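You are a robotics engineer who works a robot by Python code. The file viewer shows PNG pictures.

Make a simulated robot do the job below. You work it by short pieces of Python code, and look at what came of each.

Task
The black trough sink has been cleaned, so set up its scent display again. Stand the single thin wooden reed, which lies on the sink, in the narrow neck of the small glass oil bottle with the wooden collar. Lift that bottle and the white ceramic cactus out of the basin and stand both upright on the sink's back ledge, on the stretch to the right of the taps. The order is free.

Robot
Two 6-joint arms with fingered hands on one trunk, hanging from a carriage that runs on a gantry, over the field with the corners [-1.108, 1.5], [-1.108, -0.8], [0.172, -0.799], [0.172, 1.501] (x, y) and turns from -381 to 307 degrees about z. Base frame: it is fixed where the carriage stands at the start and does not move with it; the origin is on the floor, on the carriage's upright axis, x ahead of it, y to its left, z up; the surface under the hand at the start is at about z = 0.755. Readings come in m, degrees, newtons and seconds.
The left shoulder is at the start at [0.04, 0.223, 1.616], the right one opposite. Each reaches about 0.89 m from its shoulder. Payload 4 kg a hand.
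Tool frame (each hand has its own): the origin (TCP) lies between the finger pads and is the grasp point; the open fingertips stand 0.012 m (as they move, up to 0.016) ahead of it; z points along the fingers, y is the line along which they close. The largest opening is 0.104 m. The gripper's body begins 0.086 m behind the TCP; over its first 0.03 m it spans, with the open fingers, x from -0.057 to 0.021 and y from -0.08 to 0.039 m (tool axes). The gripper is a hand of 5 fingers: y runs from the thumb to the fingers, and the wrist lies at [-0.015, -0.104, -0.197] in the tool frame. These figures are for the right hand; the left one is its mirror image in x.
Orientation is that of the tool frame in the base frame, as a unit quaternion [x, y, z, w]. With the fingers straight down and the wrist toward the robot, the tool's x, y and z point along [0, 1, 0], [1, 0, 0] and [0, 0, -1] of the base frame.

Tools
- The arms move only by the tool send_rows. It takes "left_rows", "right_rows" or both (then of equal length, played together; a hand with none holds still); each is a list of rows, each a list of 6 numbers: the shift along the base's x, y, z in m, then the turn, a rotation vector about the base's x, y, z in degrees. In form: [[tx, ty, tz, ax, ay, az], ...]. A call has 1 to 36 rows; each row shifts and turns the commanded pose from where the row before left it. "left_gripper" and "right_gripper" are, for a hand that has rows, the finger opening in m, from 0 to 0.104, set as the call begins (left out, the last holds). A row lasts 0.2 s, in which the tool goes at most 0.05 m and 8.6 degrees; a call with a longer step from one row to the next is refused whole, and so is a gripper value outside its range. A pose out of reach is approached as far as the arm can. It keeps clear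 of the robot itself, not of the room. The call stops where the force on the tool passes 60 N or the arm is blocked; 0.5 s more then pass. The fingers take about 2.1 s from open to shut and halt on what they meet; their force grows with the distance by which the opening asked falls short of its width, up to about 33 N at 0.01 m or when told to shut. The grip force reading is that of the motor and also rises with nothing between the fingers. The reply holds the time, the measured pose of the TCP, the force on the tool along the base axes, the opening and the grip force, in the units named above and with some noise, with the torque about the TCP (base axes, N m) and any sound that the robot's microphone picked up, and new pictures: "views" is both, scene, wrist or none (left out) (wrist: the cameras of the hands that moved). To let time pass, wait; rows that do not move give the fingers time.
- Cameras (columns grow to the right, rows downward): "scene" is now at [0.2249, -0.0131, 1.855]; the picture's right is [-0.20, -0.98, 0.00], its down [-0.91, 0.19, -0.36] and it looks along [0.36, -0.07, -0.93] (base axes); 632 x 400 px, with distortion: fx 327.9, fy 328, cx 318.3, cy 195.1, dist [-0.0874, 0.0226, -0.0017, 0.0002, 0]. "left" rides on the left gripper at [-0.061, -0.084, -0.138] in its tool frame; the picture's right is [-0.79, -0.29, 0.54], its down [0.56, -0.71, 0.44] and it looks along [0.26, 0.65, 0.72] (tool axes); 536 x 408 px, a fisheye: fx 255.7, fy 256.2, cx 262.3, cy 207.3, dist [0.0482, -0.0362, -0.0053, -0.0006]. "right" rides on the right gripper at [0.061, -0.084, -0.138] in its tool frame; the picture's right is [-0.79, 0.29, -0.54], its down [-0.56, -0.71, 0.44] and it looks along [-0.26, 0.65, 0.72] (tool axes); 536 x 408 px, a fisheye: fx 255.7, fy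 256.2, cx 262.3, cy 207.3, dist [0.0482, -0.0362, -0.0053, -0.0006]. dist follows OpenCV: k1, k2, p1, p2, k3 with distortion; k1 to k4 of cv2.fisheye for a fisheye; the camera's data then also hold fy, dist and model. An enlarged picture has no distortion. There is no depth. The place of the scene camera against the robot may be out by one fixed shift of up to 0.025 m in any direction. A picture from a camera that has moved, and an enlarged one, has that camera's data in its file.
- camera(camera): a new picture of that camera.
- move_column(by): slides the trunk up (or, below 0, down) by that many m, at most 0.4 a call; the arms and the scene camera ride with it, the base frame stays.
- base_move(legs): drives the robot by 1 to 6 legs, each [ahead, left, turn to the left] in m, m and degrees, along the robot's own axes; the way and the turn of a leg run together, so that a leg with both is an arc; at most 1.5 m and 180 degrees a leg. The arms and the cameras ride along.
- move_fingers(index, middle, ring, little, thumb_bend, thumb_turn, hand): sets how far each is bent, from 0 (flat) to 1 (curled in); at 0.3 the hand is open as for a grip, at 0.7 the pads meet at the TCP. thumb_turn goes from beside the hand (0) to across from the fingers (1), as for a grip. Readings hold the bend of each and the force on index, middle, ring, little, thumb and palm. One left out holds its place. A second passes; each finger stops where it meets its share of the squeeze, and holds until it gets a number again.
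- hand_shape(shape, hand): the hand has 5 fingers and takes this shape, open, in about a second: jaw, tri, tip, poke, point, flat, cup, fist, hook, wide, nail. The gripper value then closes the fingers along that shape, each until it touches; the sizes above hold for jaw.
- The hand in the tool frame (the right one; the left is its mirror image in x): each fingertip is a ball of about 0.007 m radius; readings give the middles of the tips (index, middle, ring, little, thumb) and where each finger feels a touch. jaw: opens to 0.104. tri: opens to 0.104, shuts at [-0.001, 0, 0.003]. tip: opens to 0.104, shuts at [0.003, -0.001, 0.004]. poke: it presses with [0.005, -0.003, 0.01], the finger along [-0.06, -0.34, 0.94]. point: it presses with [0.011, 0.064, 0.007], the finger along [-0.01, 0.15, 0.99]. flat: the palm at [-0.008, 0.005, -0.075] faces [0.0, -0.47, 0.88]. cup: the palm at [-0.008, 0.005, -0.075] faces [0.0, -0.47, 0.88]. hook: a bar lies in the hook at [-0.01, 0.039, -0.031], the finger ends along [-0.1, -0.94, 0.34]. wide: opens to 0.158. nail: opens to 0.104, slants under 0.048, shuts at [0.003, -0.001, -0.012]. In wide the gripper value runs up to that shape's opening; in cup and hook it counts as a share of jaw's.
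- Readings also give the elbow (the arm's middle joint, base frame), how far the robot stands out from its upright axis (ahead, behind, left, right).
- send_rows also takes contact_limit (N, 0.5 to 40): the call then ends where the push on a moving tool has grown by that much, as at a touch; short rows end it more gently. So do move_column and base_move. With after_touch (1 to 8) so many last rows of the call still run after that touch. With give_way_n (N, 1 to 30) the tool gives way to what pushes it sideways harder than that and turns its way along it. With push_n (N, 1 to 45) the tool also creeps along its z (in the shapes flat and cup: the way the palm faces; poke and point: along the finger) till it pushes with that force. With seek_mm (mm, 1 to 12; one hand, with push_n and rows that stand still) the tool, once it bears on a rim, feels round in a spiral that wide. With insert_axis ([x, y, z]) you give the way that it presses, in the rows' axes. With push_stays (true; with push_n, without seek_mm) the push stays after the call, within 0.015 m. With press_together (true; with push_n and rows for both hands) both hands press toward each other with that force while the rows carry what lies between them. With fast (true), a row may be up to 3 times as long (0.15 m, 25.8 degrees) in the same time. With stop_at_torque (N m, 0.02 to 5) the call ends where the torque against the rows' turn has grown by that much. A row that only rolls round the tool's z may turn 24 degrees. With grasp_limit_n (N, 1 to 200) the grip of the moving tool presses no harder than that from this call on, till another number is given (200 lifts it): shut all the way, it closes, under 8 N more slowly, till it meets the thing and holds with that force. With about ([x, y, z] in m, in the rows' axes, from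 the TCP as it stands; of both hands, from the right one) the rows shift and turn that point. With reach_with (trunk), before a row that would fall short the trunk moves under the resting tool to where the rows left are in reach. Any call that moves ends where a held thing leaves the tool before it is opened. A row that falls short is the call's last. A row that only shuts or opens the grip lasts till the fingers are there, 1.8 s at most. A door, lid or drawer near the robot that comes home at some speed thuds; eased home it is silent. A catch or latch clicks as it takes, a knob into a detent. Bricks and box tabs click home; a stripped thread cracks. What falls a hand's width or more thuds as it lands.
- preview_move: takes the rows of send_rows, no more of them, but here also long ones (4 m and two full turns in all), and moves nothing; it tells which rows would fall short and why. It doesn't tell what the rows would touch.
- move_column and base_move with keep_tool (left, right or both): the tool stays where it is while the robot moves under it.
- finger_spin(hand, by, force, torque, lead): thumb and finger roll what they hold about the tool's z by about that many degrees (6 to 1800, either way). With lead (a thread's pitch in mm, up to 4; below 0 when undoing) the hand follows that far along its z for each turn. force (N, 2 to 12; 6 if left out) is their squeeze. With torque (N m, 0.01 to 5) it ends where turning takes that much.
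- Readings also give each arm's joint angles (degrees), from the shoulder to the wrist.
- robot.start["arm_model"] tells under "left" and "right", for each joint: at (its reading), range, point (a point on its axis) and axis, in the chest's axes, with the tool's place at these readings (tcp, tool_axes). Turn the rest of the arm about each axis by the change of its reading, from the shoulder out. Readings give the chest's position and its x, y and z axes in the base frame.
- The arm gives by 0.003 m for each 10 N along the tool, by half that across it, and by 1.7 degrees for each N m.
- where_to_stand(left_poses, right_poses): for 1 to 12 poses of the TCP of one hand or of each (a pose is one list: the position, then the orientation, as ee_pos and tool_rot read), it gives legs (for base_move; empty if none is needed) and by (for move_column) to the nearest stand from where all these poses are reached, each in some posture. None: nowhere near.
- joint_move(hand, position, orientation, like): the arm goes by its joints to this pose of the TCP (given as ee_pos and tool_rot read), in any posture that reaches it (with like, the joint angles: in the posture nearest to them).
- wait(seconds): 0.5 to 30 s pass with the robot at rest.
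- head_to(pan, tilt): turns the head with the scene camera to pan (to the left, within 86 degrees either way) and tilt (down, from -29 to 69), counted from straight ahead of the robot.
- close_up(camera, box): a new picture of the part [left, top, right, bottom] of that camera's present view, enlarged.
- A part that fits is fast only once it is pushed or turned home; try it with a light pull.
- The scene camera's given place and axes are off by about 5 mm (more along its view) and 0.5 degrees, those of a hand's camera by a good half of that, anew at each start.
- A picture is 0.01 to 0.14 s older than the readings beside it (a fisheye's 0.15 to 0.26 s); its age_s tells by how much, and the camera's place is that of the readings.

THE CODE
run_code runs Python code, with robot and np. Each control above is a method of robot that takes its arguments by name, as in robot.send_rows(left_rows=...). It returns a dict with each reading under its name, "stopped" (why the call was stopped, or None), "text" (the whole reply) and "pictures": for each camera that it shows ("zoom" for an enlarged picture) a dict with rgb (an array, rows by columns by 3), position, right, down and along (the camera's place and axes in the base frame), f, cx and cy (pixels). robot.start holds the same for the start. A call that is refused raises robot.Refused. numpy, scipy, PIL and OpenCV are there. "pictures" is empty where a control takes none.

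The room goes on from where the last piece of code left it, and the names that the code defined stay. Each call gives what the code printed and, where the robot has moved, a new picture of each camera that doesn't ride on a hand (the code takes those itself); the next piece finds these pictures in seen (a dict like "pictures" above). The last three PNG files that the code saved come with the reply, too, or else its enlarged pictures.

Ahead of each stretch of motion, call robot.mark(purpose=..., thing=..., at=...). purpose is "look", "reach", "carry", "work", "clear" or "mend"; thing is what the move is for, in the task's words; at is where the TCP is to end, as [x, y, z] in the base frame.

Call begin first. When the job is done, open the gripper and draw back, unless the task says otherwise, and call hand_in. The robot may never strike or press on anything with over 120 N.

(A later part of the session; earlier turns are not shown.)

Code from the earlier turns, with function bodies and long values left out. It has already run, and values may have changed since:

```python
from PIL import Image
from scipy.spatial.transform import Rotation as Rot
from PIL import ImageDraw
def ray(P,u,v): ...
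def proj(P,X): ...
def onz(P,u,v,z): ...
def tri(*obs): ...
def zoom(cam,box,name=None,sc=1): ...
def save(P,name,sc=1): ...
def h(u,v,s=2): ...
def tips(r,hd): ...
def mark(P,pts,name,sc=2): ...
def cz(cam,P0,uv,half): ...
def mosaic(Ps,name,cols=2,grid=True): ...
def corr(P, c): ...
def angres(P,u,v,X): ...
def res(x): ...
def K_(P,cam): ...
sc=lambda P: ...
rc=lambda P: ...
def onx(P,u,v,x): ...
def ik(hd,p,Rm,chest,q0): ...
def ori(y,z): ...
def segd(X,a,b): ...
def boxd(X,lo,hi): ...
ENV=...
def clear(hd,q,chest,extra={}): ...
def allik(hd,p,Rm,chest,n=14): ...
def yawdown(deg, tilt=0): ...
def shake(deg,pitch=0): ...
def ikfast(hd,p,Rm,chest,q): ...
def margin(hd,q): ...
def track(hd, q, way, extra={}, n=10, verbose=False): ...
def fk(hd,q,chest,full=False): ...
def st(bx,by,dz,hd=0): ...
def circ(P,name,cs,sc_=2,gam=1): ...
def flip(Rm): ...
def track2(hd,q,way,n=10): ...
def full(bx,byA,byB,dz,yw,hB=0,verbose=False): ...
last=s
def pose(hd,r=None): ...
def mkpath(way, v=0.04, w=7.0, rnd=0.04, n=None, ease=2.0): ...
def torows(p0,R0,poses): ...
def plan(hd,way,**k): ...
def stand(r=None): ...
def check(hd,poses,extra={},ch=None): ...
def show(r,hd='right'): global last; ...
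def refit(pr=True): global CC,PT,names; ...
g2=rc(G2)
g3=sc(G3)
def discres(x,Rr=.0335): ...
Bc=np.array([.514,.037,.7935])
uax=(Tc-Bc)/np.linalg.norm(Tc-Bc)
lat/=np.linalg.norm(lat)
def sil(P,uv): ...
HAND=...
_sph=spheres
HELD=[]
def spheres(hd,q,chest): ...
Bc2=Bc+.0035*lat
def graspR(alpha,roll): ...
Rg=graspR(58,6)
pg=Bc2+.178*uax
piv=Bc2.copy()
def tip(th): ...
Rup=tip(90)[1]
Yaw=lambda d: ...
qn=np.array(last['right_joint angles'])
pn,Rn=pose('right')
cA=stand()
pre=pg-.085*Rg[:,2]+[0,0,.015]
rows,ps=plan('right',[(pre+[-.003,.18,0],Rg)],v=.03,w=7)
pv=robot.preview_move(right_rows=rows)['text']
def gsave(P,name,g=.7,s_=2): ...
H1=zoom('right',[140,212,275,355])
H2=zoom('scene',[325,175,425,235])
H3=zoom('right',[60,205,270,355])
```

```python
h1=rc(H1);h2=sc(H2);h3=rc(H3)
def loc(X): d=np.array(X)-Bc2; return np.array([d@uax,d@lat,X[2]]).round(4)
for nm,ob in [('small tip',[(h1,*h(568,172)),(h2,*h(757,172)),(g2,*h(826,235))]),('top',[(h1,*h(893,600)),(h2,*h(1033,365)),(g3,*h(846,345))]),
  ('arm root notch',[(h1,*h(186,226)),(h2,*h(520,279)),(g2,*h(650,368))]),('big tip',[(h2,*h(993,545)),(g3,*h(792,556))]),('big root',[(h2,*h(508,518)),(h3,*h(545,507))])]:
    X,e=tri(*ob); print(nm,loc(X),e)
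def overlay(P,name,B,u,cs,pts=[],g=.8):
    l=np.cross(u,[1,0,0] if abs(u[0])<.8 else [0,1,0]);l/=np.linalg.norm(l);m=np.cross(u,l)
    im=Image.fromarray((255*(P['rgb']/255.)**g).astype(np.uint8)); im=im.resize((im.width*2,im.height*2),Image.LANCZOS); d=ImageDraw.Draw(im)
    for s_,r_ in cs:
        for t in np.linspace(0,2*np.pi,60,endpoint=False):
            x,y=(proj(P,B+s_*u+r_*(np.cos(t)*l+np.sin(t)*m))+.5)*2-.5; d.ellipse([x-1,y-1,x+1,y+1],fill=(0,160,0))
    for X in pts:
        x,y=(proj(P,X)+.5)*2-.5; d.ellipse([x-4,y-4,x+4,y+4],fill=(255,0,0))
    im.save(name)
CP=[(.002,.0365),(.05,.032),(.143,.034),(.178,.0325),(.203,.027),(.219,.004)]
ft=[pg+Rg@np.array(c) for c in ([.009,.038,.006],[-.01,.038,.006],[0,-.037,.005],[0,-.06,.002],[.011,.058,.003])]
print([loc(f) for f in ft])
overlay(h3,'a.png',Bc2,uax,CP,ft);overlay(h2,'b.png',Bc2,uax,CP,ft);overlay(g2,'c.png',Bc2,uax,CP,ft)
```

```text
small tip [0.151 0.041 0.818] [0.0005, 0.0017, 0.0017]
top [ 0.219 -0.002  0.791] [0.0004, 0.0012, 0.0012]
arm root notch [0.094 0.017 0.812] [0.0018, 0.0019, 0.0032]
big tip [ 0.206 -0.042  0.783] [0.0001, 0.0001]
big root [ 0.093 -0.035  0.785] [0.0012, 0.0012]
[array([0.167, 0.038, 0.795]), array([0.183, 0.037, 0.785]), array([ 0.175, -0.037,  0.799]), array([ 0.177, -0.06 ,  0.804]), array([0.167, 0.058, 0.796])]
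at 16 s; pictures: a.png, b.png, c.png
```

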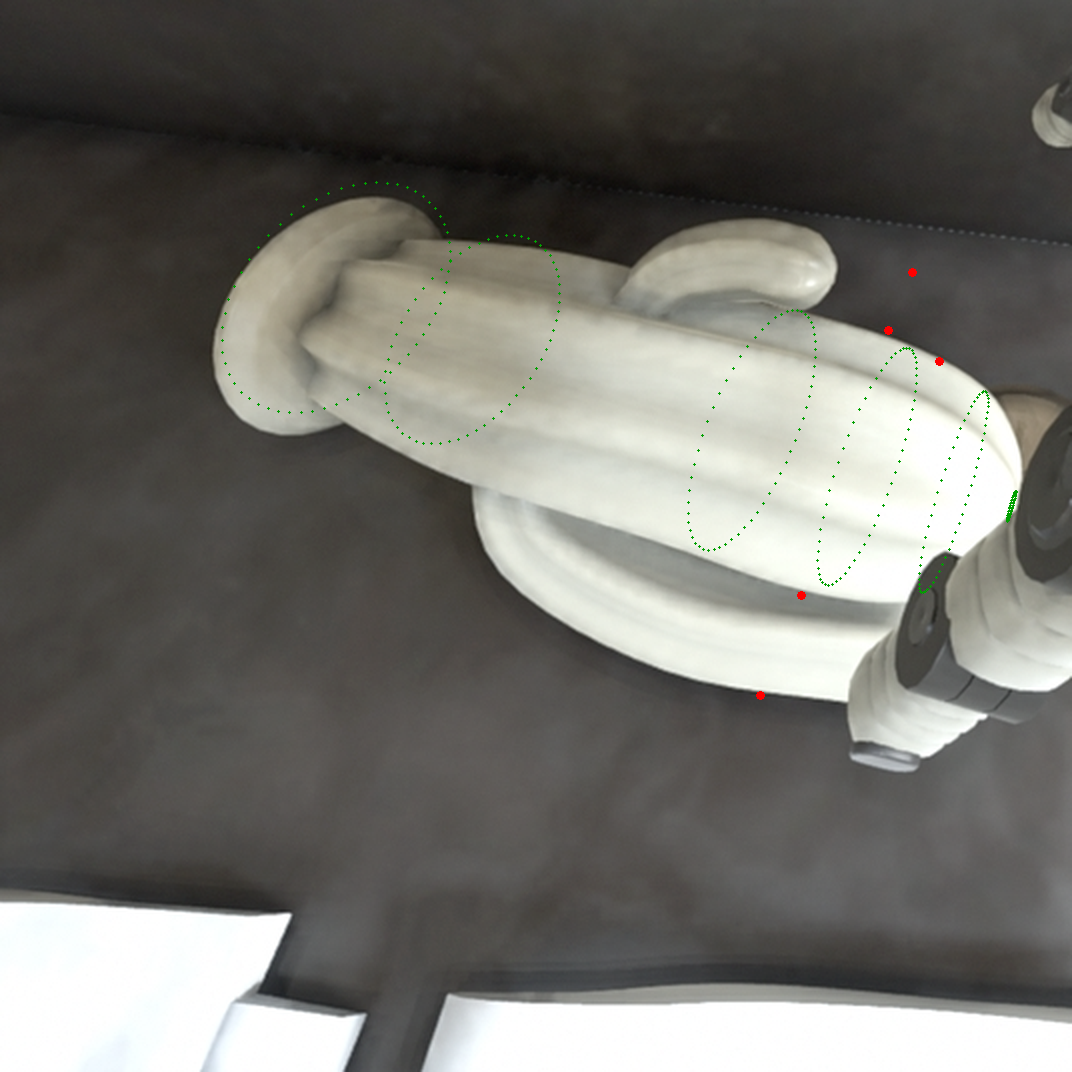

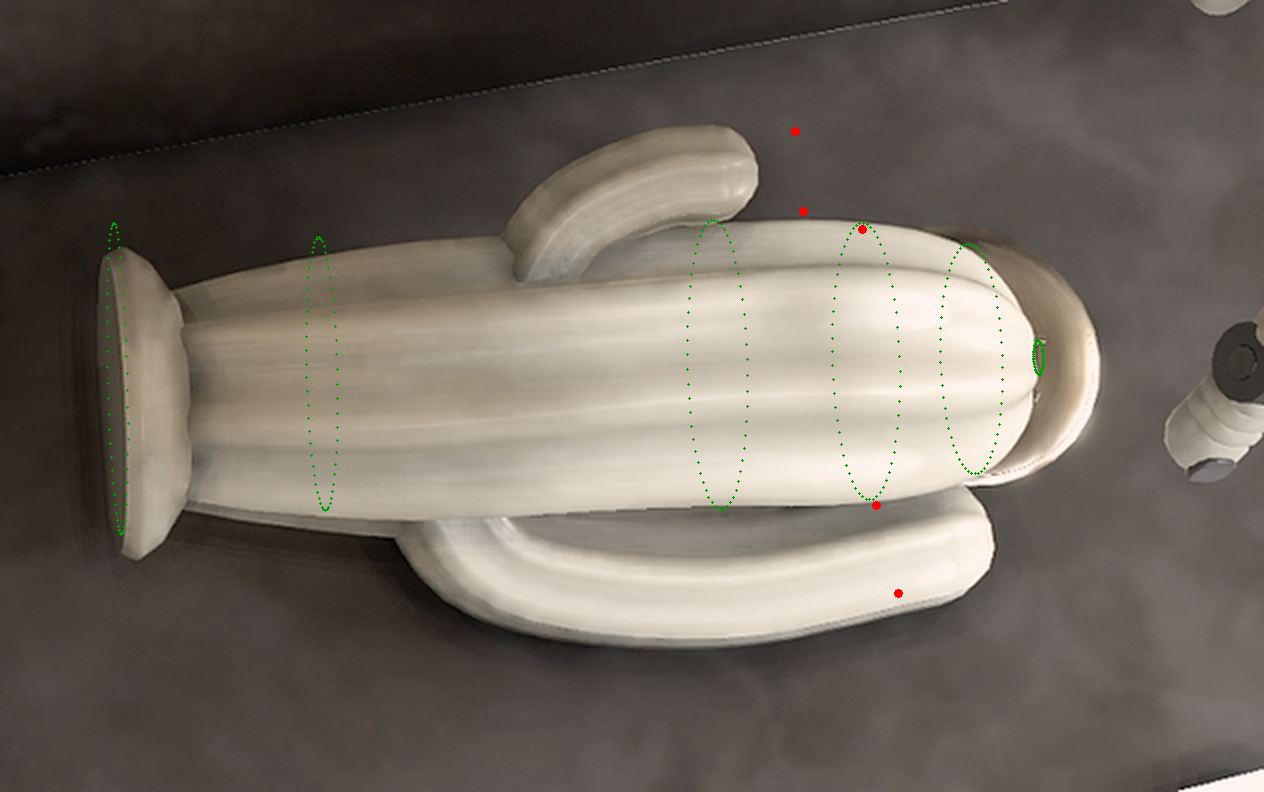

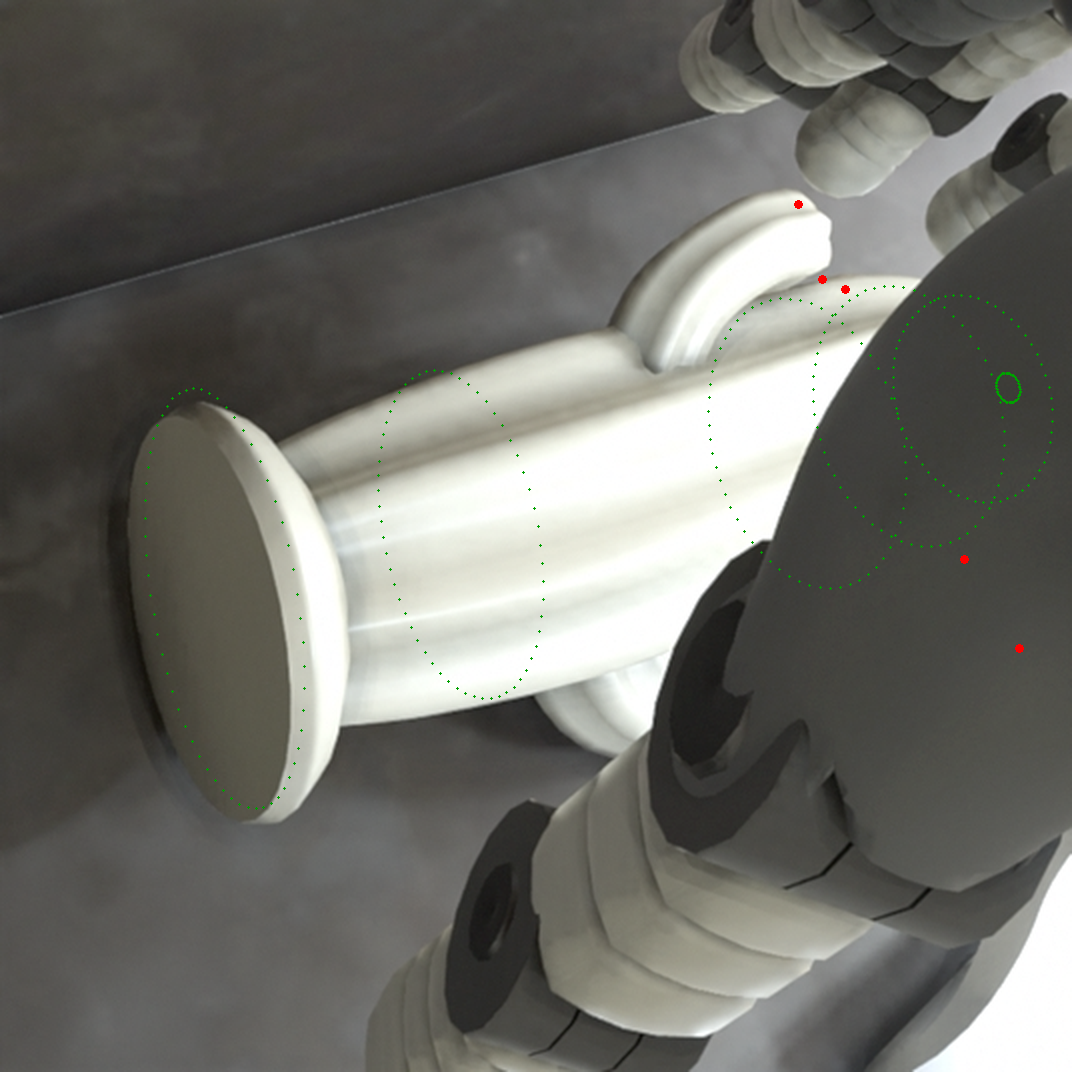

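```python
Bc3=Bc2-.005*lat; Tc3=Bc2+.219*uax-.001*lat; Tc3[2]=Bc3[2]
uax=(Tc3-Bc3)/np.linalg.norm(Tc3-Bc3); lat=np.cross([0,0,1],uax)
Rg=graspR(58,8); pg=Bc3+.173*uax; pg[2]=.800; print(pg)
robot.mark(purpose='mend',thing='white ceramic cactus',at=[round(float(v),3) for v in pg])
rows,ps=plan('right',[(pg-.045*Rg[:,2]+[0,0,.002],Rg),(pg,Rg)],v=.015,w=5,rnd=.015,ease=2.5); check('right',ps)
r=robot.send_rows(right_rows=rows); show(r)
R4=robot.camera(camera='right')['pictures']['right']; gsave(R4,'a.png')
H4=zoom('scene',[325,160,445,240]);gsave(H4,'b.png')
```

```text
[ 0.487 -0.134  0.8  ]
right 10 rows; margin 38 max step 2 err 0.0001 (0.028, 'fing', 'ledge') end q [  8.  15.   0.  64.  51. -45.  -4.]
stopped None t 18.6
  ee_pos [0.4875, -0.1338, 0.8003]
  tool_rot [0.739, 0.611, 0.166, -0.231]
  ft_force [-0.9, -0.7, -0.5]
  wrist_torque [-0.02, 0.0, 0.02]
  opening 0.1036
  grip_force 0.1
  shape jaw
  bend [0.3, 0.3, 0.3, 0.3, 0.3, 0.98]
  finger forces [0.1, 0.0, 0.0, 0.0, 0.1, 0.1]
  joint angles [8.2, 15.3, 0.0, 64.4, 50.8, -44.6, -3.8]
  base [0.0015, 0.1606, 0.6] [-0.0002, 0.1632, 1.4476]
  | right joints allow a turn about the tool's z of: [100.0, -30.0]
at 19 s; pictures: scene, a.png, b.png
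```

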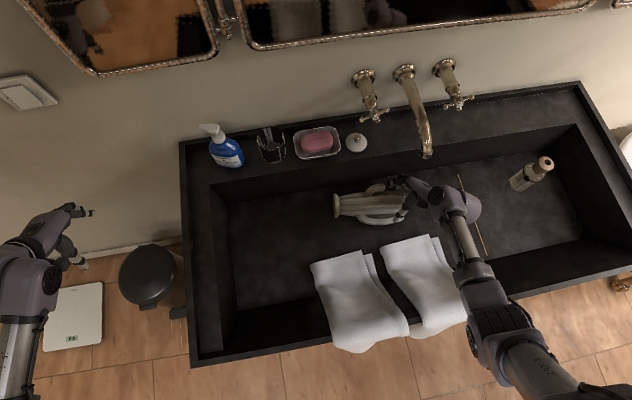

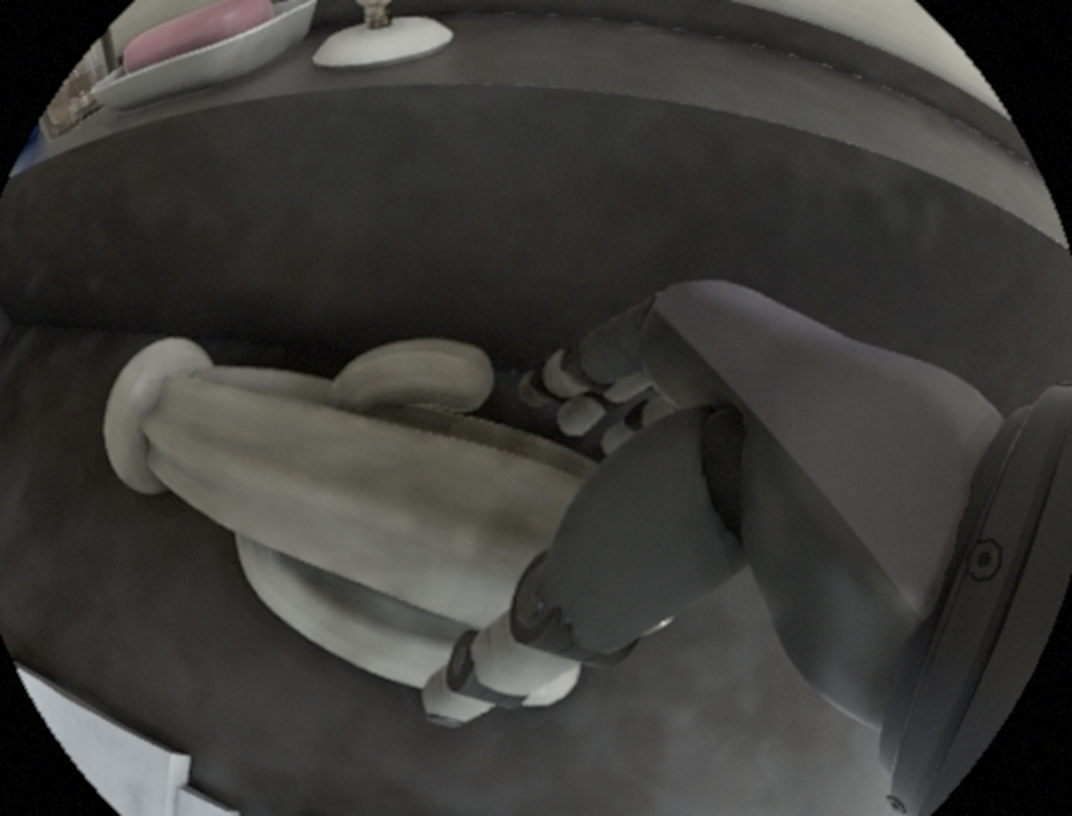

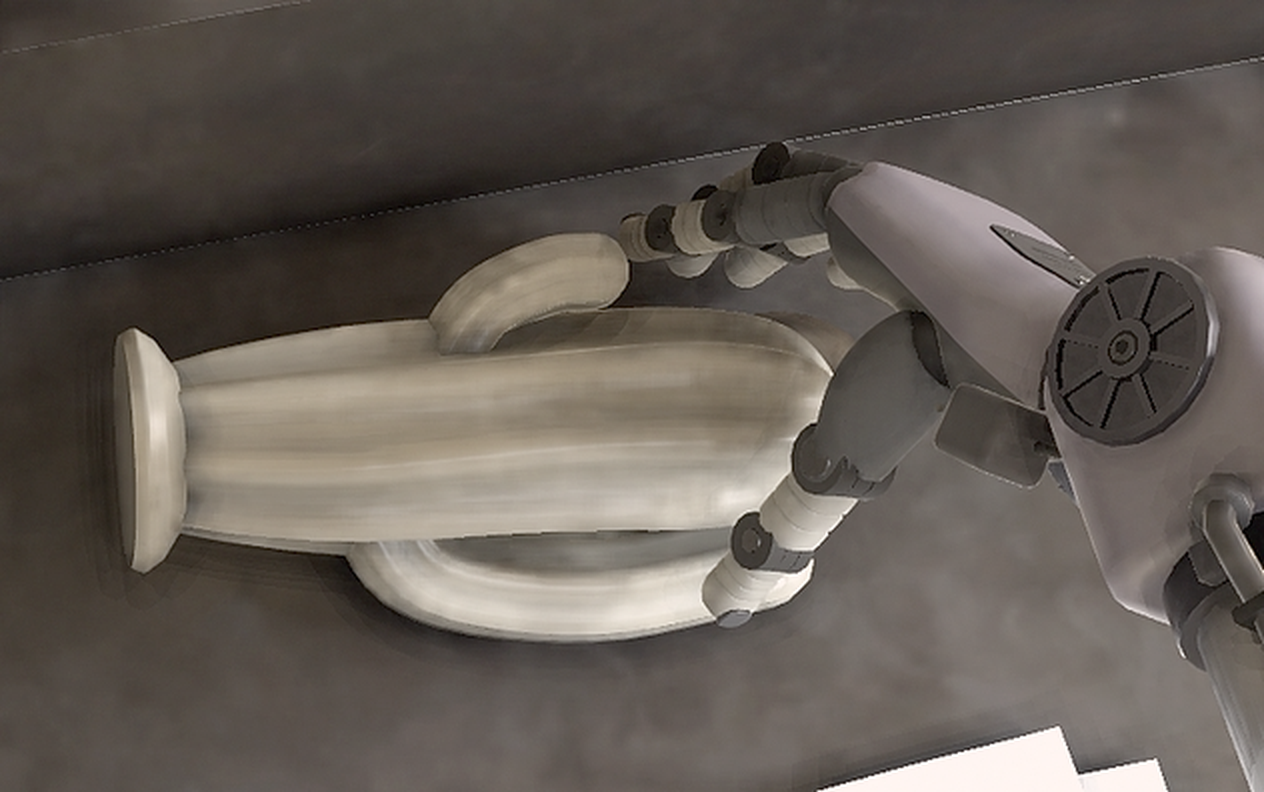

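```python
r=robot.move_fingers(index=.7,middle=.7,thumb_bend=.7,hand='right'); show(r); print(r['right_fingertips'])
R5=robot.camera(camera='right')['pictures']['right']; gsave(R5,'a.png')
H5=zoom('scene',[325,160,445,240]);gsave(H5,'b.png')
```

```text
stopped None t 19.9
  ee_pos [0.4877, -0.1355, 0.8024]
  tool_rot [0.738, 0.612, 0.163, -0.233]
  ft_force [-3.0, -1.5, 5.4]
  wrist_torque [-0.02, 0.09, 0.13]
  opening 0.0588
  grip_force 17.9
  shape fingers
  bend [0.41, 0.41, 0.3, 0.3, 0.35, 0.96]
  finger forces [9.1, 6.6, 0.0, 0.0, 20.2, 0.0]
  joint angles [8.1, 15.4, 0.0, 64.7, 50.8, -45.1, -3.6]
  base [0.0015, 0.1606, 0.6] [0.0003, 0.1631, 1.4469]
  | right_touch: [[0.009, 0.0376, 0.0072], [-0.0092, 0.0377, 0.0105], -, -, [0.0047, -0.0278, 0.0075]]
[[0.0092, 0.0423, 0.0067], [-0.0104, 0.0414, 0.0092], [-0.0312, 0.0589, -0.0002], [-0.0552, 0.0556, -0.0179], [0.0058, -0.0312, 0.007]]
at 20 s; pictures: scene, a.png, b.png
```

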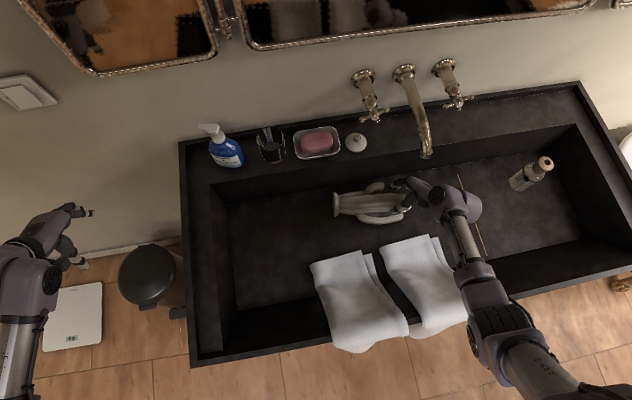

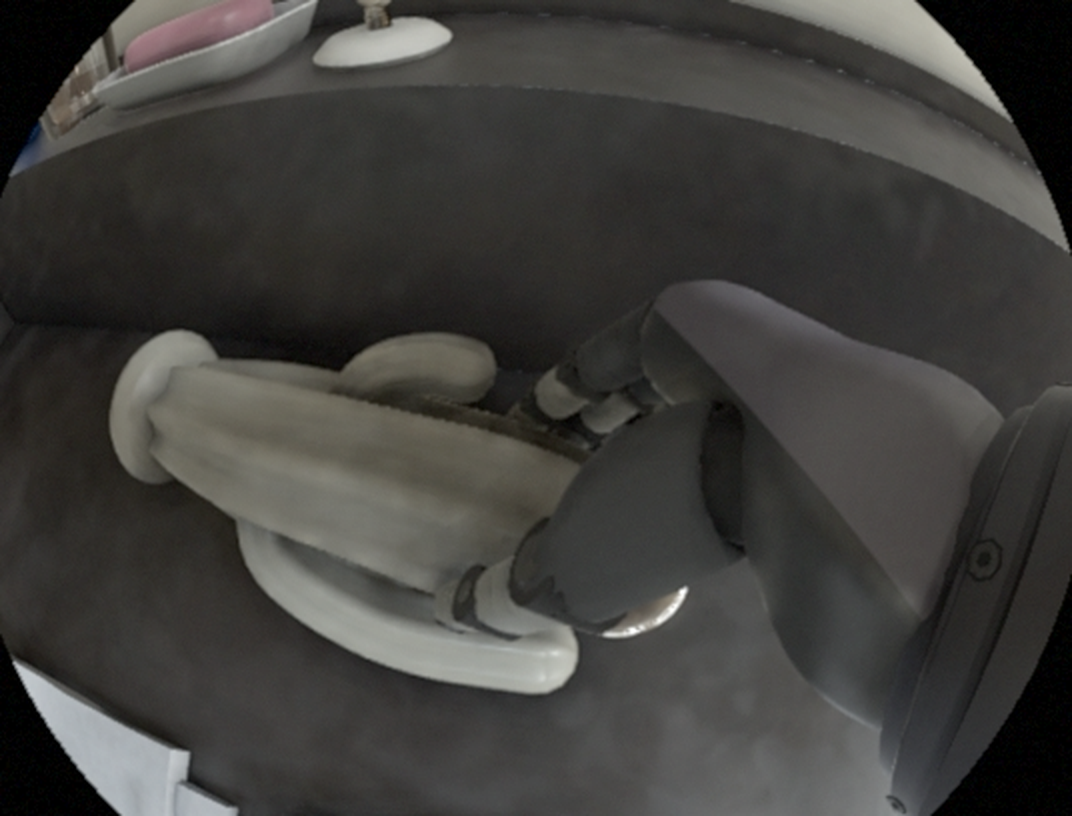

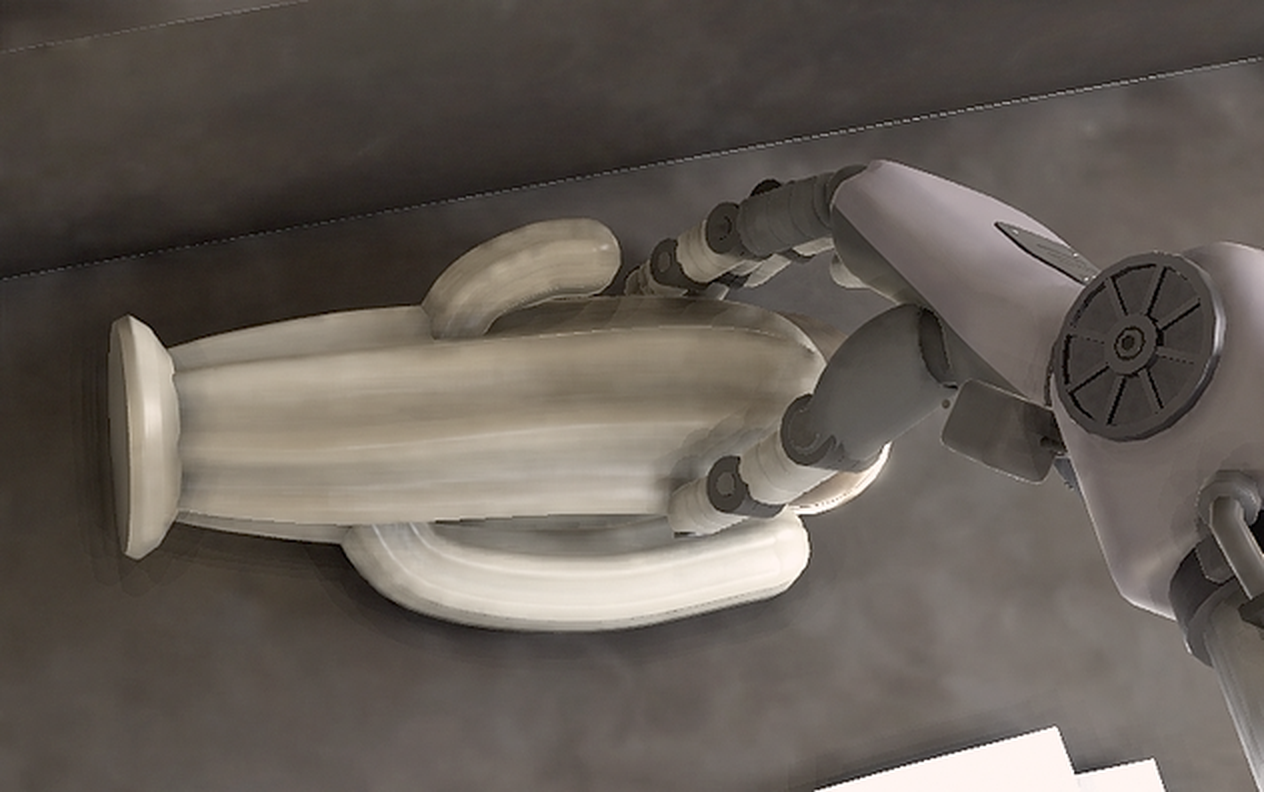

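```python
p1,R1_=pose('right'); Bg=Bc3+.004*lat-.002*uax
Ct=dict(B=R1_.T@(Bg-p1),u=R1_.T@uax); print(Ct)
piv=Bg.copy();piv[2]=.758
def tip(th):
    Q=Rot.from_rotvec(-lat*np.radians(th)).as_matrix(); return piv+Q@(p1-piv),Q@R1_
way=[tip(t) for t in (8,16,25)]
rows,ps=plan('right',way,v=.02,w=5,rnd=.01,ease=2); check('right',ps)
for p_,R_ in ps[-1:]:
    q,_=ikfast('right',p_,R_,stand(),last['right_joint angles']); print(p_,clear('right',q,stand()))
robot.mark(purpose='mend',thing='white ceramic cactus',at=[round(float(v),3) for v in way[-1][0]])
r=robot.send_rows(right_rows=rows); show(r); print(r['right_fingertips'])
R6=robot.camera(camera='right')['pictures']['right']; 
H6=zoom('scene',[325,160,445,240]); H7=zoom('right',[45,155,300,355])
def inhand():
    p,Rm=pose('right'); return p+Rm@Ct['B'],Rm@Ct['u']
overlay(rc(H7),'a.png',*inhand(),CP);overlay(sc(H6),'b.png',*inhand(),CP)
```

```text
{'B': array([0.145, 0.005, 0.101]), 'u': array([-0.847, -0.004, -0.531])}
right 7 rows; margin 24 max step 10 err 0.0001 (0.017, 'palm', 'spout') end q [  4.   1.   0.  86.  -0. -60.  15.]
[ 0.493 -0.101  0.873] [(0.017, 'palm', 'spout'), (0.022, 'fing', 'ledge')]
stopped None t 22.4
  ee_pos [0.4935, -0.0976, 0.87]
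  tool_rot [0.776, 0.625, 0.005, -0.085]
  ft_force [-0.7, -1.1, -2.3]
  wrist_torque [-0.09, 0.01, -0.03]
  opening 0.0579
  grip_force 16.5
  shape fingers
  bend [0.41, 0.4, 0.3, 0.3, 0.35, 0.96]
  finger forces [10.4, 7.2, 0.0, 0.1, 16.1, 0.0]
  joint angles [4.3, 0.1, 0.0, 85.6, -1.0, -59.5, 15.4]
  base [0.0015, 0.1606, 0.6] [0.0003, 0.1636, 1.4469]
  | right_touch: [[0.009, 0.0383, 0.0072], [-0.0099, 0.0384, 0.0102], -, -, [0.0047, -0.0274, 0.0078]]
  | right joints allow a turn about the tool's z of: [120.0, -110.0]
[[0.0092, 0.0423, 0.0067], [-0.0101, 0.0427, 0.0103], [-0.0312, 0.0589, -0.0002], [-0.0552, 0.0556, -0.0179], [0.0057, -0.0318, 0.0072]]
at 22 s; pictures: scene, a.png, b.png
```

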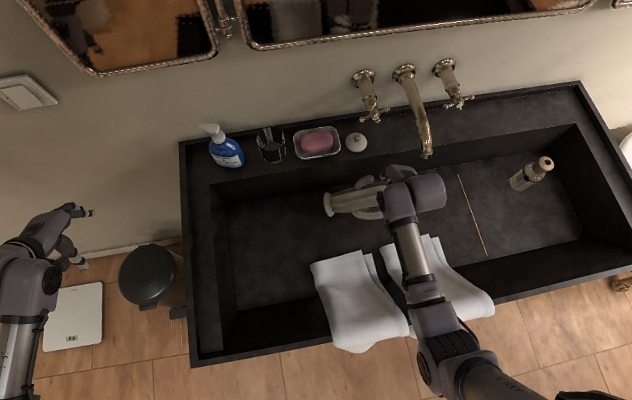

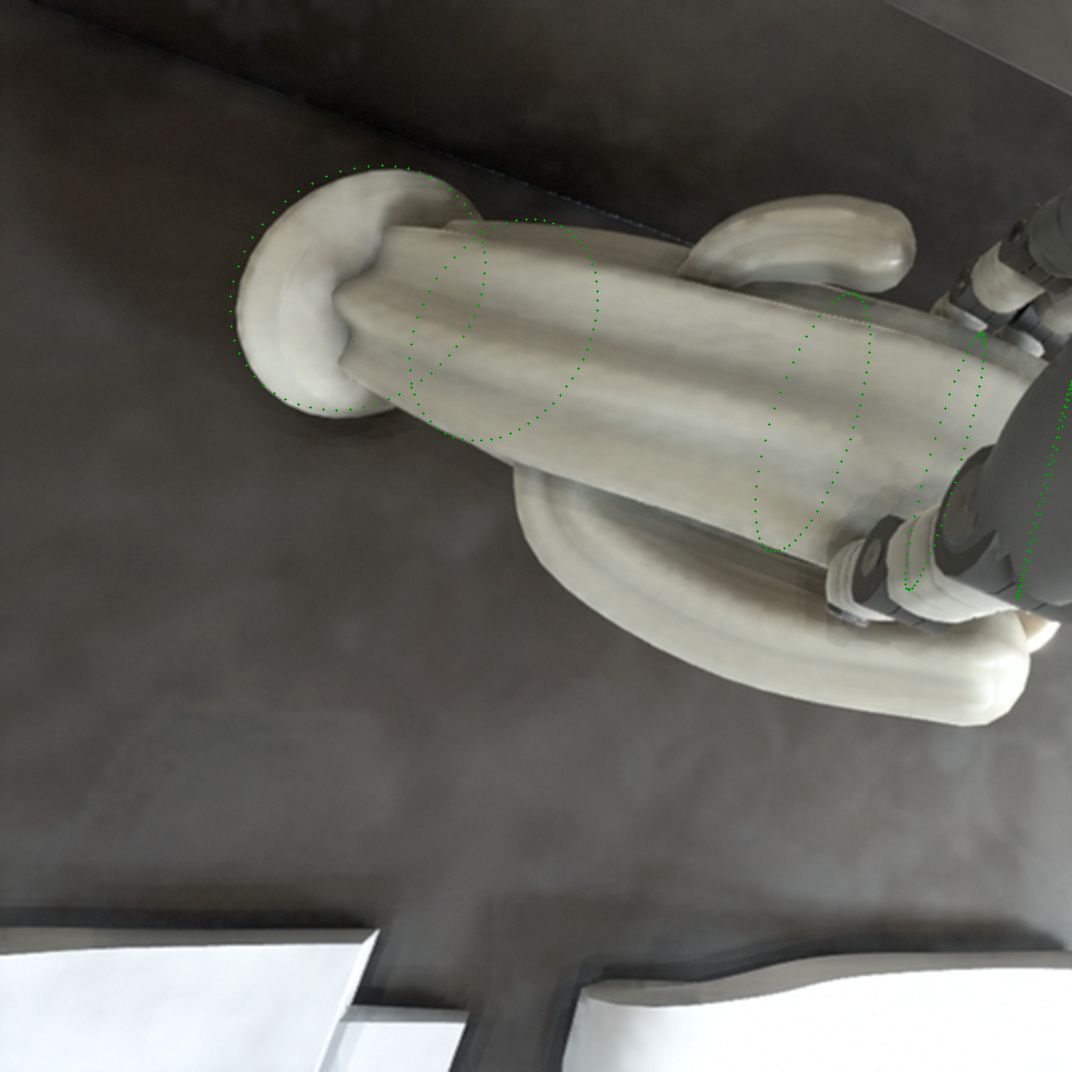

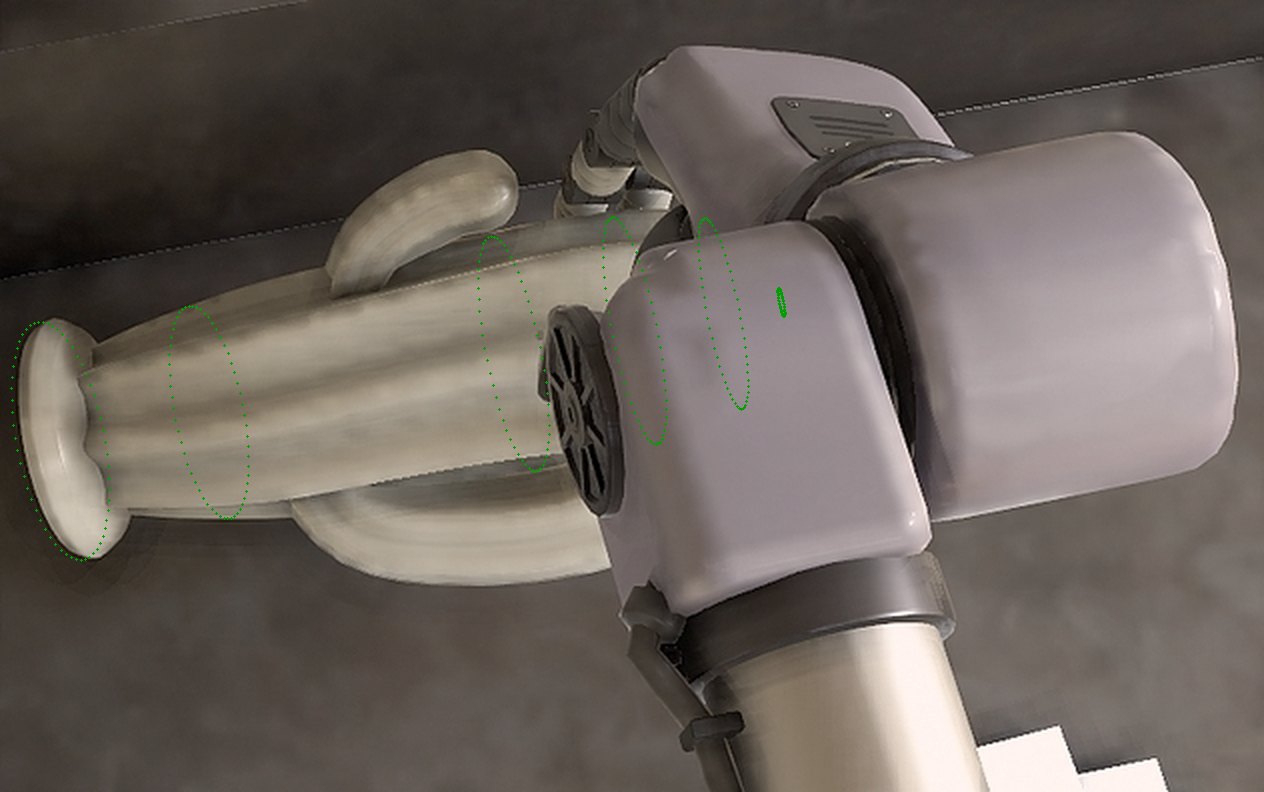

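```python
yb=np.array([0,1.,0]); 
HELD[:]=[(Ct['B']+Ct['u']*s_,.036) for s_ in (.03,.08,.13,.18)]+[(Ct['B']+Ct['u']*s_+R1_.T@(lat*-.048+[0,0,-.014]),.016) for s_ in (.1,.14,.19)]+[(Ct['B']+Ct['u']*.14+R1_.T@(lat*.046+[0,0,.022]),.014)]
Rup=tip(90)[1]
way=[tip(38),([.478,-.072,.945],Yaw(6)@tip(56)[1]),([.445,-.10,1.03],Yaw(25)@tip(78)[1]),([.435,-.135,1.105],Yaw(45)@Rup)]
rows,ps=plan('right',way,v=.025,w=5.5,rnd=.02,ease=2.5); check('right',ps)
q=np.array(last['right_joint angles'])
for p_,R_ in ps:
    q,_=ikfast('right',p_,R_,stand(),q); B_=p_+R_@Ct['B'];u_=R_@Ct['u']
    print(p_,'foot',B_,'low',round(B_[2]-.0355*np.sqrt(max(0,1-u_[2]**2)),3),q.round(0),clear('right',q,stand())[0])
print(robot.preview_move(right_rows=rows)['text'])
cB=stand();cB[1]-=.335
track('right',q,[(ps[-1][0]+[0,-.335,0],ps[-1][1],cB),([.652,-.465,1.10],Yaw(88)@Rup,cB),([.652,-.465,1.073],Yaw(88)@Rup,cB)],extra={'bottle':lambda X:segd(X,[.4814,-.5634,.76],[.4814,-.5634,.89])-.03},verbose=True);
```

```text
right 18 rows; margin -3 max step 9 err 0.0001 (0.021, 'fing', 'ledge') end q [-14. -24.   0. 128. -32. -46. -62.]
[ 0.494 -0.095  0.874] foot [0.52  0.057 0.786] low 0.755 [  5.  -1.   0.  86.  -4. -60.  15.] (0.021, 'fing', 'ledge')
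[ 0.495 -0.087  0.883] foot [0.52  0.059 0.786] low 0.755 [  5.  -4.   0.  86. -10. -62.  15.] (0.022, 'fing', 'ledge')
[ 0.496 -0.077  0.896] foot [0.52  0.059 0.786] low 0.757 [  6.  -8.   0.  86. -19. -64.  15.] (0.026, 'held', 'ledge')
[ 0.494 -0.072  0.908] foot [0.514 0.054 0.786] low 0.759 [  6. -11.   0.  87. -27. -65.  14.] (0.029, 'fing', 'ledge')
[ 0.489 -0.072  0.92 ] foot [0.505 0.044 0.788] low 0.763 [  5. -14.   0.  88. -33. -65.  11.] (0.033, 'fing', 'spout')
[ 0.484 -0.072  0.932] foot [0.495 0.032 0.79 ] low 0.768 [  5. -16.   0.  89. -39. -65.   9.] (0.037, 'fing', 'spout')
[ 0.478 -0.073  0.945] foot [0.485 0.019 0.795] low 0.774 [  3. -18.   0.  90. -45. -64.   6.] (0.035, 'fing', 'spout')
[ 0.472 -0.077  0.96 ] foot [0.476 0.004 0.803] low 0.785 [  2. -20.   0.  92. -49. -63.   2.] (0.031, 'fing', 'spout')
[ 0.466 -0.082  0.975] foot [ 0.467 -0.012  0.813] low 0.797 [ -0. -21.   0.  96. -51. -61.  -3.] (0.029, 'fing', 'spout')
[ 0.46  -0.087  0.991] foot [ 0.458 -0.028  0.824] low 0.81 [ -2. -23.   0.  99. -54. -58.  -8.] (0.03, 'fing', 'spout')
[ 0.454 -0.092  1.006] foot [ 0.45  -0.045  0.836] low 0.825 [ -4. -24.   0. 102. -55. -55. -14.] (0.035, 'fing', 'spout')
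[ 0.448 -0.097  1.022] foot [ 0.444 -0.063  0.848] low 0.84 [ -7. -25.   0. 105. -57. -52. -19.] (0.038, 'fing', 'spout')
[ 0.444 -0.104  1.038] foot [ 0.44  -0.079  0.863] low 0.856 [ -9. -26.   0. 109. -55. -49. -26.] (0.043, 'fing', 'spout')
[ 0.442 -0.112  1.055] foot [ 0.44  -0.095  0.879] low 0.874 [-10. -26.   0. 114. -51. -47. -35.] (0.044, 'held', 'spout')
[ 0.439 -0.119  1.072] foot [ 0.44  -0.111  0.895] low 0.892 [-12. -26.   0. 118. -45. -45. -44.] (0.039, 'held', 'spout')
[ 0.437 -0.127  1.089] foot [ 0.441 -0.126  0.912] low 0.91 [-13. -25.   0. 123. -39. -45. -54.] (0.037, 'held', 'spout')
[ 0.436 -0.133  1.1  ] foot [ 0.442 -0.136  0.924] low 0.923 [-14. -24.   0. 126. -34. -46. -60.] (0.034, 'held', 'spout')
[ 0.435 -0.135  1.105] foot [ 0.443 -0.14   0.928] low 0.928 [-14. -24.   0. 128. -32. -46. -62.] (0.032, 'held', 'spout')
right hand would fall short: row 5, 6, 7, 8, 9, 10, 11, 12, 13 (row 5: the arm would meet the robot's body; short by 0.012 m and 5.0 degrees; another posture of the arm reaches the last pose; with reach_with the robot looks for a place from which the rows are in reach)
right fingertips at the last pose, as now bent (base frame): [[0.472, -0.117, 1.094], [0.478, -0.128, 1.109], [0.494, -0.122, 1.132], [0.489, -0.122, 1.162], [0.408, -0.153, 1.097]]
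   [ 0.652 -0.465  1.1  ] [ 16.  12.   0. 100.  35. -55. -92.] 4 0.0 (0.021, 'held', 'ledge') 48 66
   [ 0.652 -0.465  1.073] [ 15.  11.   0.  97.  36. -51. -94.] 34 0.0 (-0.006, 'held', 'ledge') 51 4
at 22 s; pictures: scene
```

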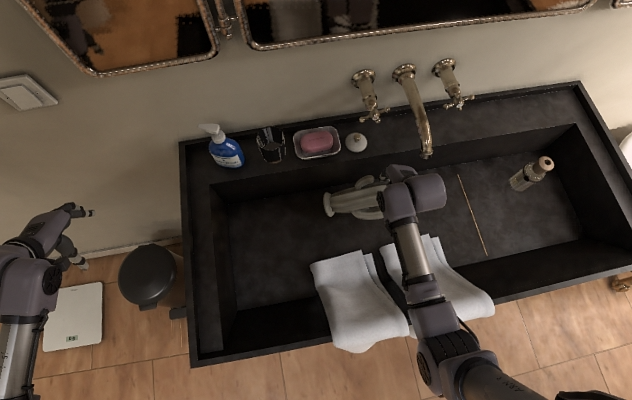

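```python
def listp(ps,ch=None):
    q=np.array(last['right_joint angles']);ch=stand() if ch is None else ch
    for p_,R_ in ps:
        q,_=ikfast('right',p_,R_,ch,q); B_=p_+R_@Ct['B'];u_=R_@Ct['u']
        print(p_,'foot',B_,'low',round(B_[2]-.0355*np.sqrt(max(0,1-u_[2]**2)),3),q.round(0),clear('right',q,ch)[0])
    return q
way=[([.478,-.095,.905],Yaw(2)@tip(37)[1]),([.44,-.135,.96],Yaw(14)@tip(55)[1]),([.425,-.19,1.03],Yaw(32)@tip(76)[1]),([.43,-.25,1.105],Yaw(45)@Rup)]
rows,ps=plan('right',way,v=.025,w=5.5,rnd=.02,ease=2.5); check('right',ps); q=listp(ps)
print(robot.preview_move(right_rows=rows)['text'])
```

```text
right 18 rows; margin 14 max step 7 err 0.0 (-0.01, 'fing', 'spout') end q [-19.  16.   0. 127. -20. -52. -31.]
[ 0.492 -0.097  0.874] foot [0.517 0.054 0.787] low 0.755 [  4.  -1.   0.  86.  -3. -60.  15.] (0.02, 'palm', 'spout')
[ 0.487 -0.097  0.885] foot [0.51  0.05  0.788] low 0.758 [  4.  -3.   0.  88.  -8. -62.  14.] (0.019, 'palm', 'spout')
[ 0.48  -0.096  0.9  ] foot [0.499 0.041 0.791] low 0.762 [  3.  -5.   0.  91. -15. -65.  12.] (0.022, 'palm', 'spout')
[ 0.472 -0.102  0.914] foot [0.486 0.028 0.794] low 0.767 [  2.  -7.   0.  94. -19. -67.   9.] (0.014, 'fing', 'spout')
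[ 0.463 -0.111  0.927] foot [0.471 0.009 0.798] low 0.772 [  0.  -7.   0.  97. -22. -67.   4.] (0.006, 'fing', 'spout')
[ 0.454 -0.12   0.94 ] foot [ 0.456 -0.01   0.802] low 0.778 [ -1.  -8.   0. 100. -25. -68.  -0.] (0.007, 'fing', 'spout')
[ 0.445 -0.13   0.953] foot [ 0.442 -0.03   0.807] low 0.786 [ -3.  -9.   0. 103. -27. -68.  -5.] (-0.003, 'fing', 'spout')
[ 0.439 -0.14   0.966] foot [ 0.432 -0.051  0.814] low 0.794 [ -4.  -9.   0. 106. -29. -67.  -9.] (-0.01, 'fing', 'spout')
[ 0.436 -0.15   0.979] foot [ 0.426 -0.072  0.821] low 0.804 [ -6.  -8.   0. 109. -30. -65. -14.] (-0.006, 'fing', 'spout')
[ 0.433 -0.16   0.992] foot [ 0.422 -0.094  0.829] low 0.814 [ -7.  -8.   0. 111. -30. -64. -18.] (0.002, 'fing', 'spout')
[ 0.43  -0.171  1.006] foot [ 0.419 -0.116  0.838] low 0.825 [ -9.  -7.   0. 114. -31. -62. -22.] (0.005, 'fing', 'spout')
[ 0.427 -0.181  1.019] foot [ 0.416 -0.138  0.848] low 0.837 [-11.  -6.   0. 116. -30. -60. -26.] (0.008, 'fing', 'spout')
[ 0.426 -0.193  1.033] foot [ 0.416 -0.161  0.86 ] low 0.851 [-12.  -4.   0. 119. -29. -58. -30.] (0.014, 'fing', 'spout')
[ 0.426 -0.207  1.051] foot [ 0.42  -0.185  0.875] low 0.869 [-14.  -1.   0. 121. -27. -57. -32.] (0.02, 'fing', 'spout')
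[ 0.428 -0.221  1.069] foot [ 0.425 -0.209  0.893] low 0.889 [-15.   4.   0. 124. -24. -56. -33.] (0.03, 'held', 'spout')
[ 0.429 -0.236  1.087] foot [ 0.431 -0.233  0.911] low 0.909 [-17.  10.   0. 126. -22. -54. -33.] (0.039, 'held', 'spout')
[ 0.43  -0.246  1.1  ] foot [ 0.436 -0.249  0.923] low 0.923 [-18.  14.   0. 127. -21. -53. -32.] (0.049, 'held', 'spout')
[ 0.43  -0.25   1.105] foot [ 0.438 -0.255  0.928] low 0.928 [-19.  16.   0. 127. -20. -52. -31.] (0.053, 'held', 'spout')
every row is in reach
right fingertips at the last pose, as now bent (base frame): [[0.466, -0.232, 1.094], [0.473, -0.243, 1.108], [0.489, -0.238, 1.131], [0.484, -0.238, 1.161], [0.403, -0.268, 1.097]]
at 22 s; pictures: scene
```

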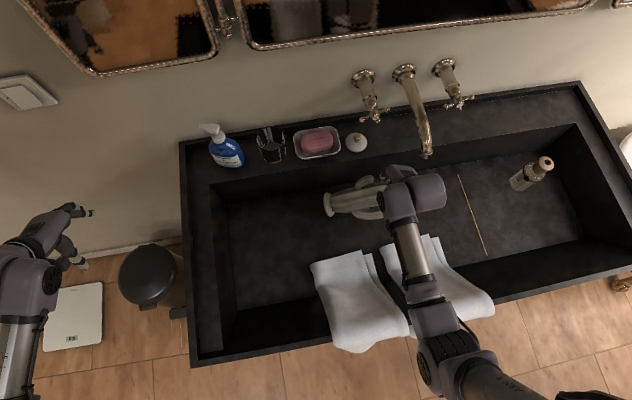

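```python
ENV['towel2']=lambda X:min(boxd(X,[.2,-.27,.7],[.385,.12,.776]),boxd(X,[.2,-.27,.7],[.31,.12,.83]))
way=[([.455,-.100,.895],Yaw(3)@tip(31)[1]),([.405,-.13,.955],Yaw(15)@tip(49)[1]),([.395,-.19,1.03],Yaw(32)@tip(72)[1]),([.42,-.27,1.105],Yaw(45)@Rup)]
rows,ps=plan('right',way,v=.025,w=5.5,rnd=.02,ease=2.5); check('right',ps); q=listp(ps)
print(robot.preview_move(right_rows=rows)['text'])
```

```text
right 18 rows; margin 16 max step 7 err 0.0001 (0.021, 'palm', 'spout') end q [-23.  25.   0. 127. -20. -50. -21.]
[ 0.488 -0.098  0.874] foot [0.513 0.055 0.788] low 0.756 [  3.  -0.   0.  87.  -2. -60.  15.] (0.021, 'palm', 'spout')
[ 0.474 -0.099  0.883] foot [0.496 0.051 0.791] low 0.76 [  1.  -1.   0.  91.  -4. -63.  13.] (0.024, 'palm', 'spout')
[ 0.456 -0.102  0.896] foot [0.472 0.043 0.796] low 0.766 [ -1.  -2.   0.  96.  -7. -65.  11.] (0.031, 'palm', 'spout')
[ 0.442 -0.108  0.911] foot [0.451 0.03  0.801] low 0.772 [ -3.  -3.   0. 101. -11. -67.   7.] (0.032, 'fing', 'spout')
[ 0.429 -0.115  0.926] foot [0.432 0.014 0.805] low 0.778 [ -5.  -4.   0. 105. -14. -69.   2.] (0.031, 'fing', 'spout')
[ 0.417 -0.123  0.94 ] foot [ 0.413 -0.003  0.81 ] low 0.785 [ -7.  -6.   0. 109. -17. -70.  -3.] (0.027, 'held', 'towel2')
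[ 0.407 -0.131  0.955] foot [ 0.398 -0.022  0.816] low 0.793 [ -9.  -7.   0. 112. -20. -70.  -8.] (0.025, 'fing', 'spout')
[ 0.403 -0.141  0.969] foot [ 0.391 -0.044  0.822] low 0.801 [-10.  -7.   0. 114. -22. -69. -12.] (0.023, 'fing', 'spout')
[ 0.401 -0.153  0.983] foot [ 0.387 -0.067  0.829] low 0.81 [-12.  -6.   0. 117. -23. -68. -17.] (0.026, 'fing', 'spout')
[ 0.399 -0.164  0.997] foot [ 0.384 -0.09   0.837] low 0.821 [-13.  -6.   0. 119. -24. -66. -21.] (0.033, 'fing', 'spout')
[ 0.397 -0.175  1.011] foot [ 0.381 -0.114  0.846] low 0.832 [-14.  -5.   0. 121. -24. -64. -25.] (0.036, 'fing', 'spout')
[ 0.396 -0.187  1.026] foot [ 0.381 -0.139  0.856] low 0.844 [-16.  -3.   0. 123. -25. -63. -28.] (0.04, 'fing', 'spout')
[ 0.399 -0.202  1.041] foot [ 0.386 -0.166  0.868] low 0.859 [-17.   0.   0. 125. -24. -61. -30.] (0.043, 'fing', 'spout')
[ 0.404 -0.219  1.057] foot [ 0.395 -0.193  0.882] low 0.875 [-18.   5.   0. 126. -22. -59. -30.] (0.045, 'fing', 'spout')
[ 0.409 -0.236  1.073] foot [ 0.406 -0.221  0.897] low 0.892 [-19.  11.   0. 127. -21. -57. -29.] (0.052, 'held', 'spout')
[ 0.415 -0.253  1.089] foot [ 0.417 -0.249  0.913] low 0.91 [-21.  17.   0. 128. -20. -54. -26.] (0.058, 'held', 'spout')
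[ 0.418 -0.265  1.1  ] foot [ 0.425 -0.268  0.924] low 0.923 [-23.  23.   0. 128. -20. -51. -23.] (0.066, 'held', 'spout')
[ 0.42  -0.27   1.105] foot [ 0.428 -0.275  0.928] low 0.928 [-23.  25.   0. 127. -20. -50. -21.] (0.07, 'held', 'spout')
every row is in reach
right fingertips at the last pose, as now bent (base frame): [[0.456, -0.252, 1.094], [0.463, -0.263, 1.108], [0.479, -0.258, 1.131], [0.474, -0.257, 1.161], [0.393, -0.288, 1.096]]
at 22 s; pictures: scene
```

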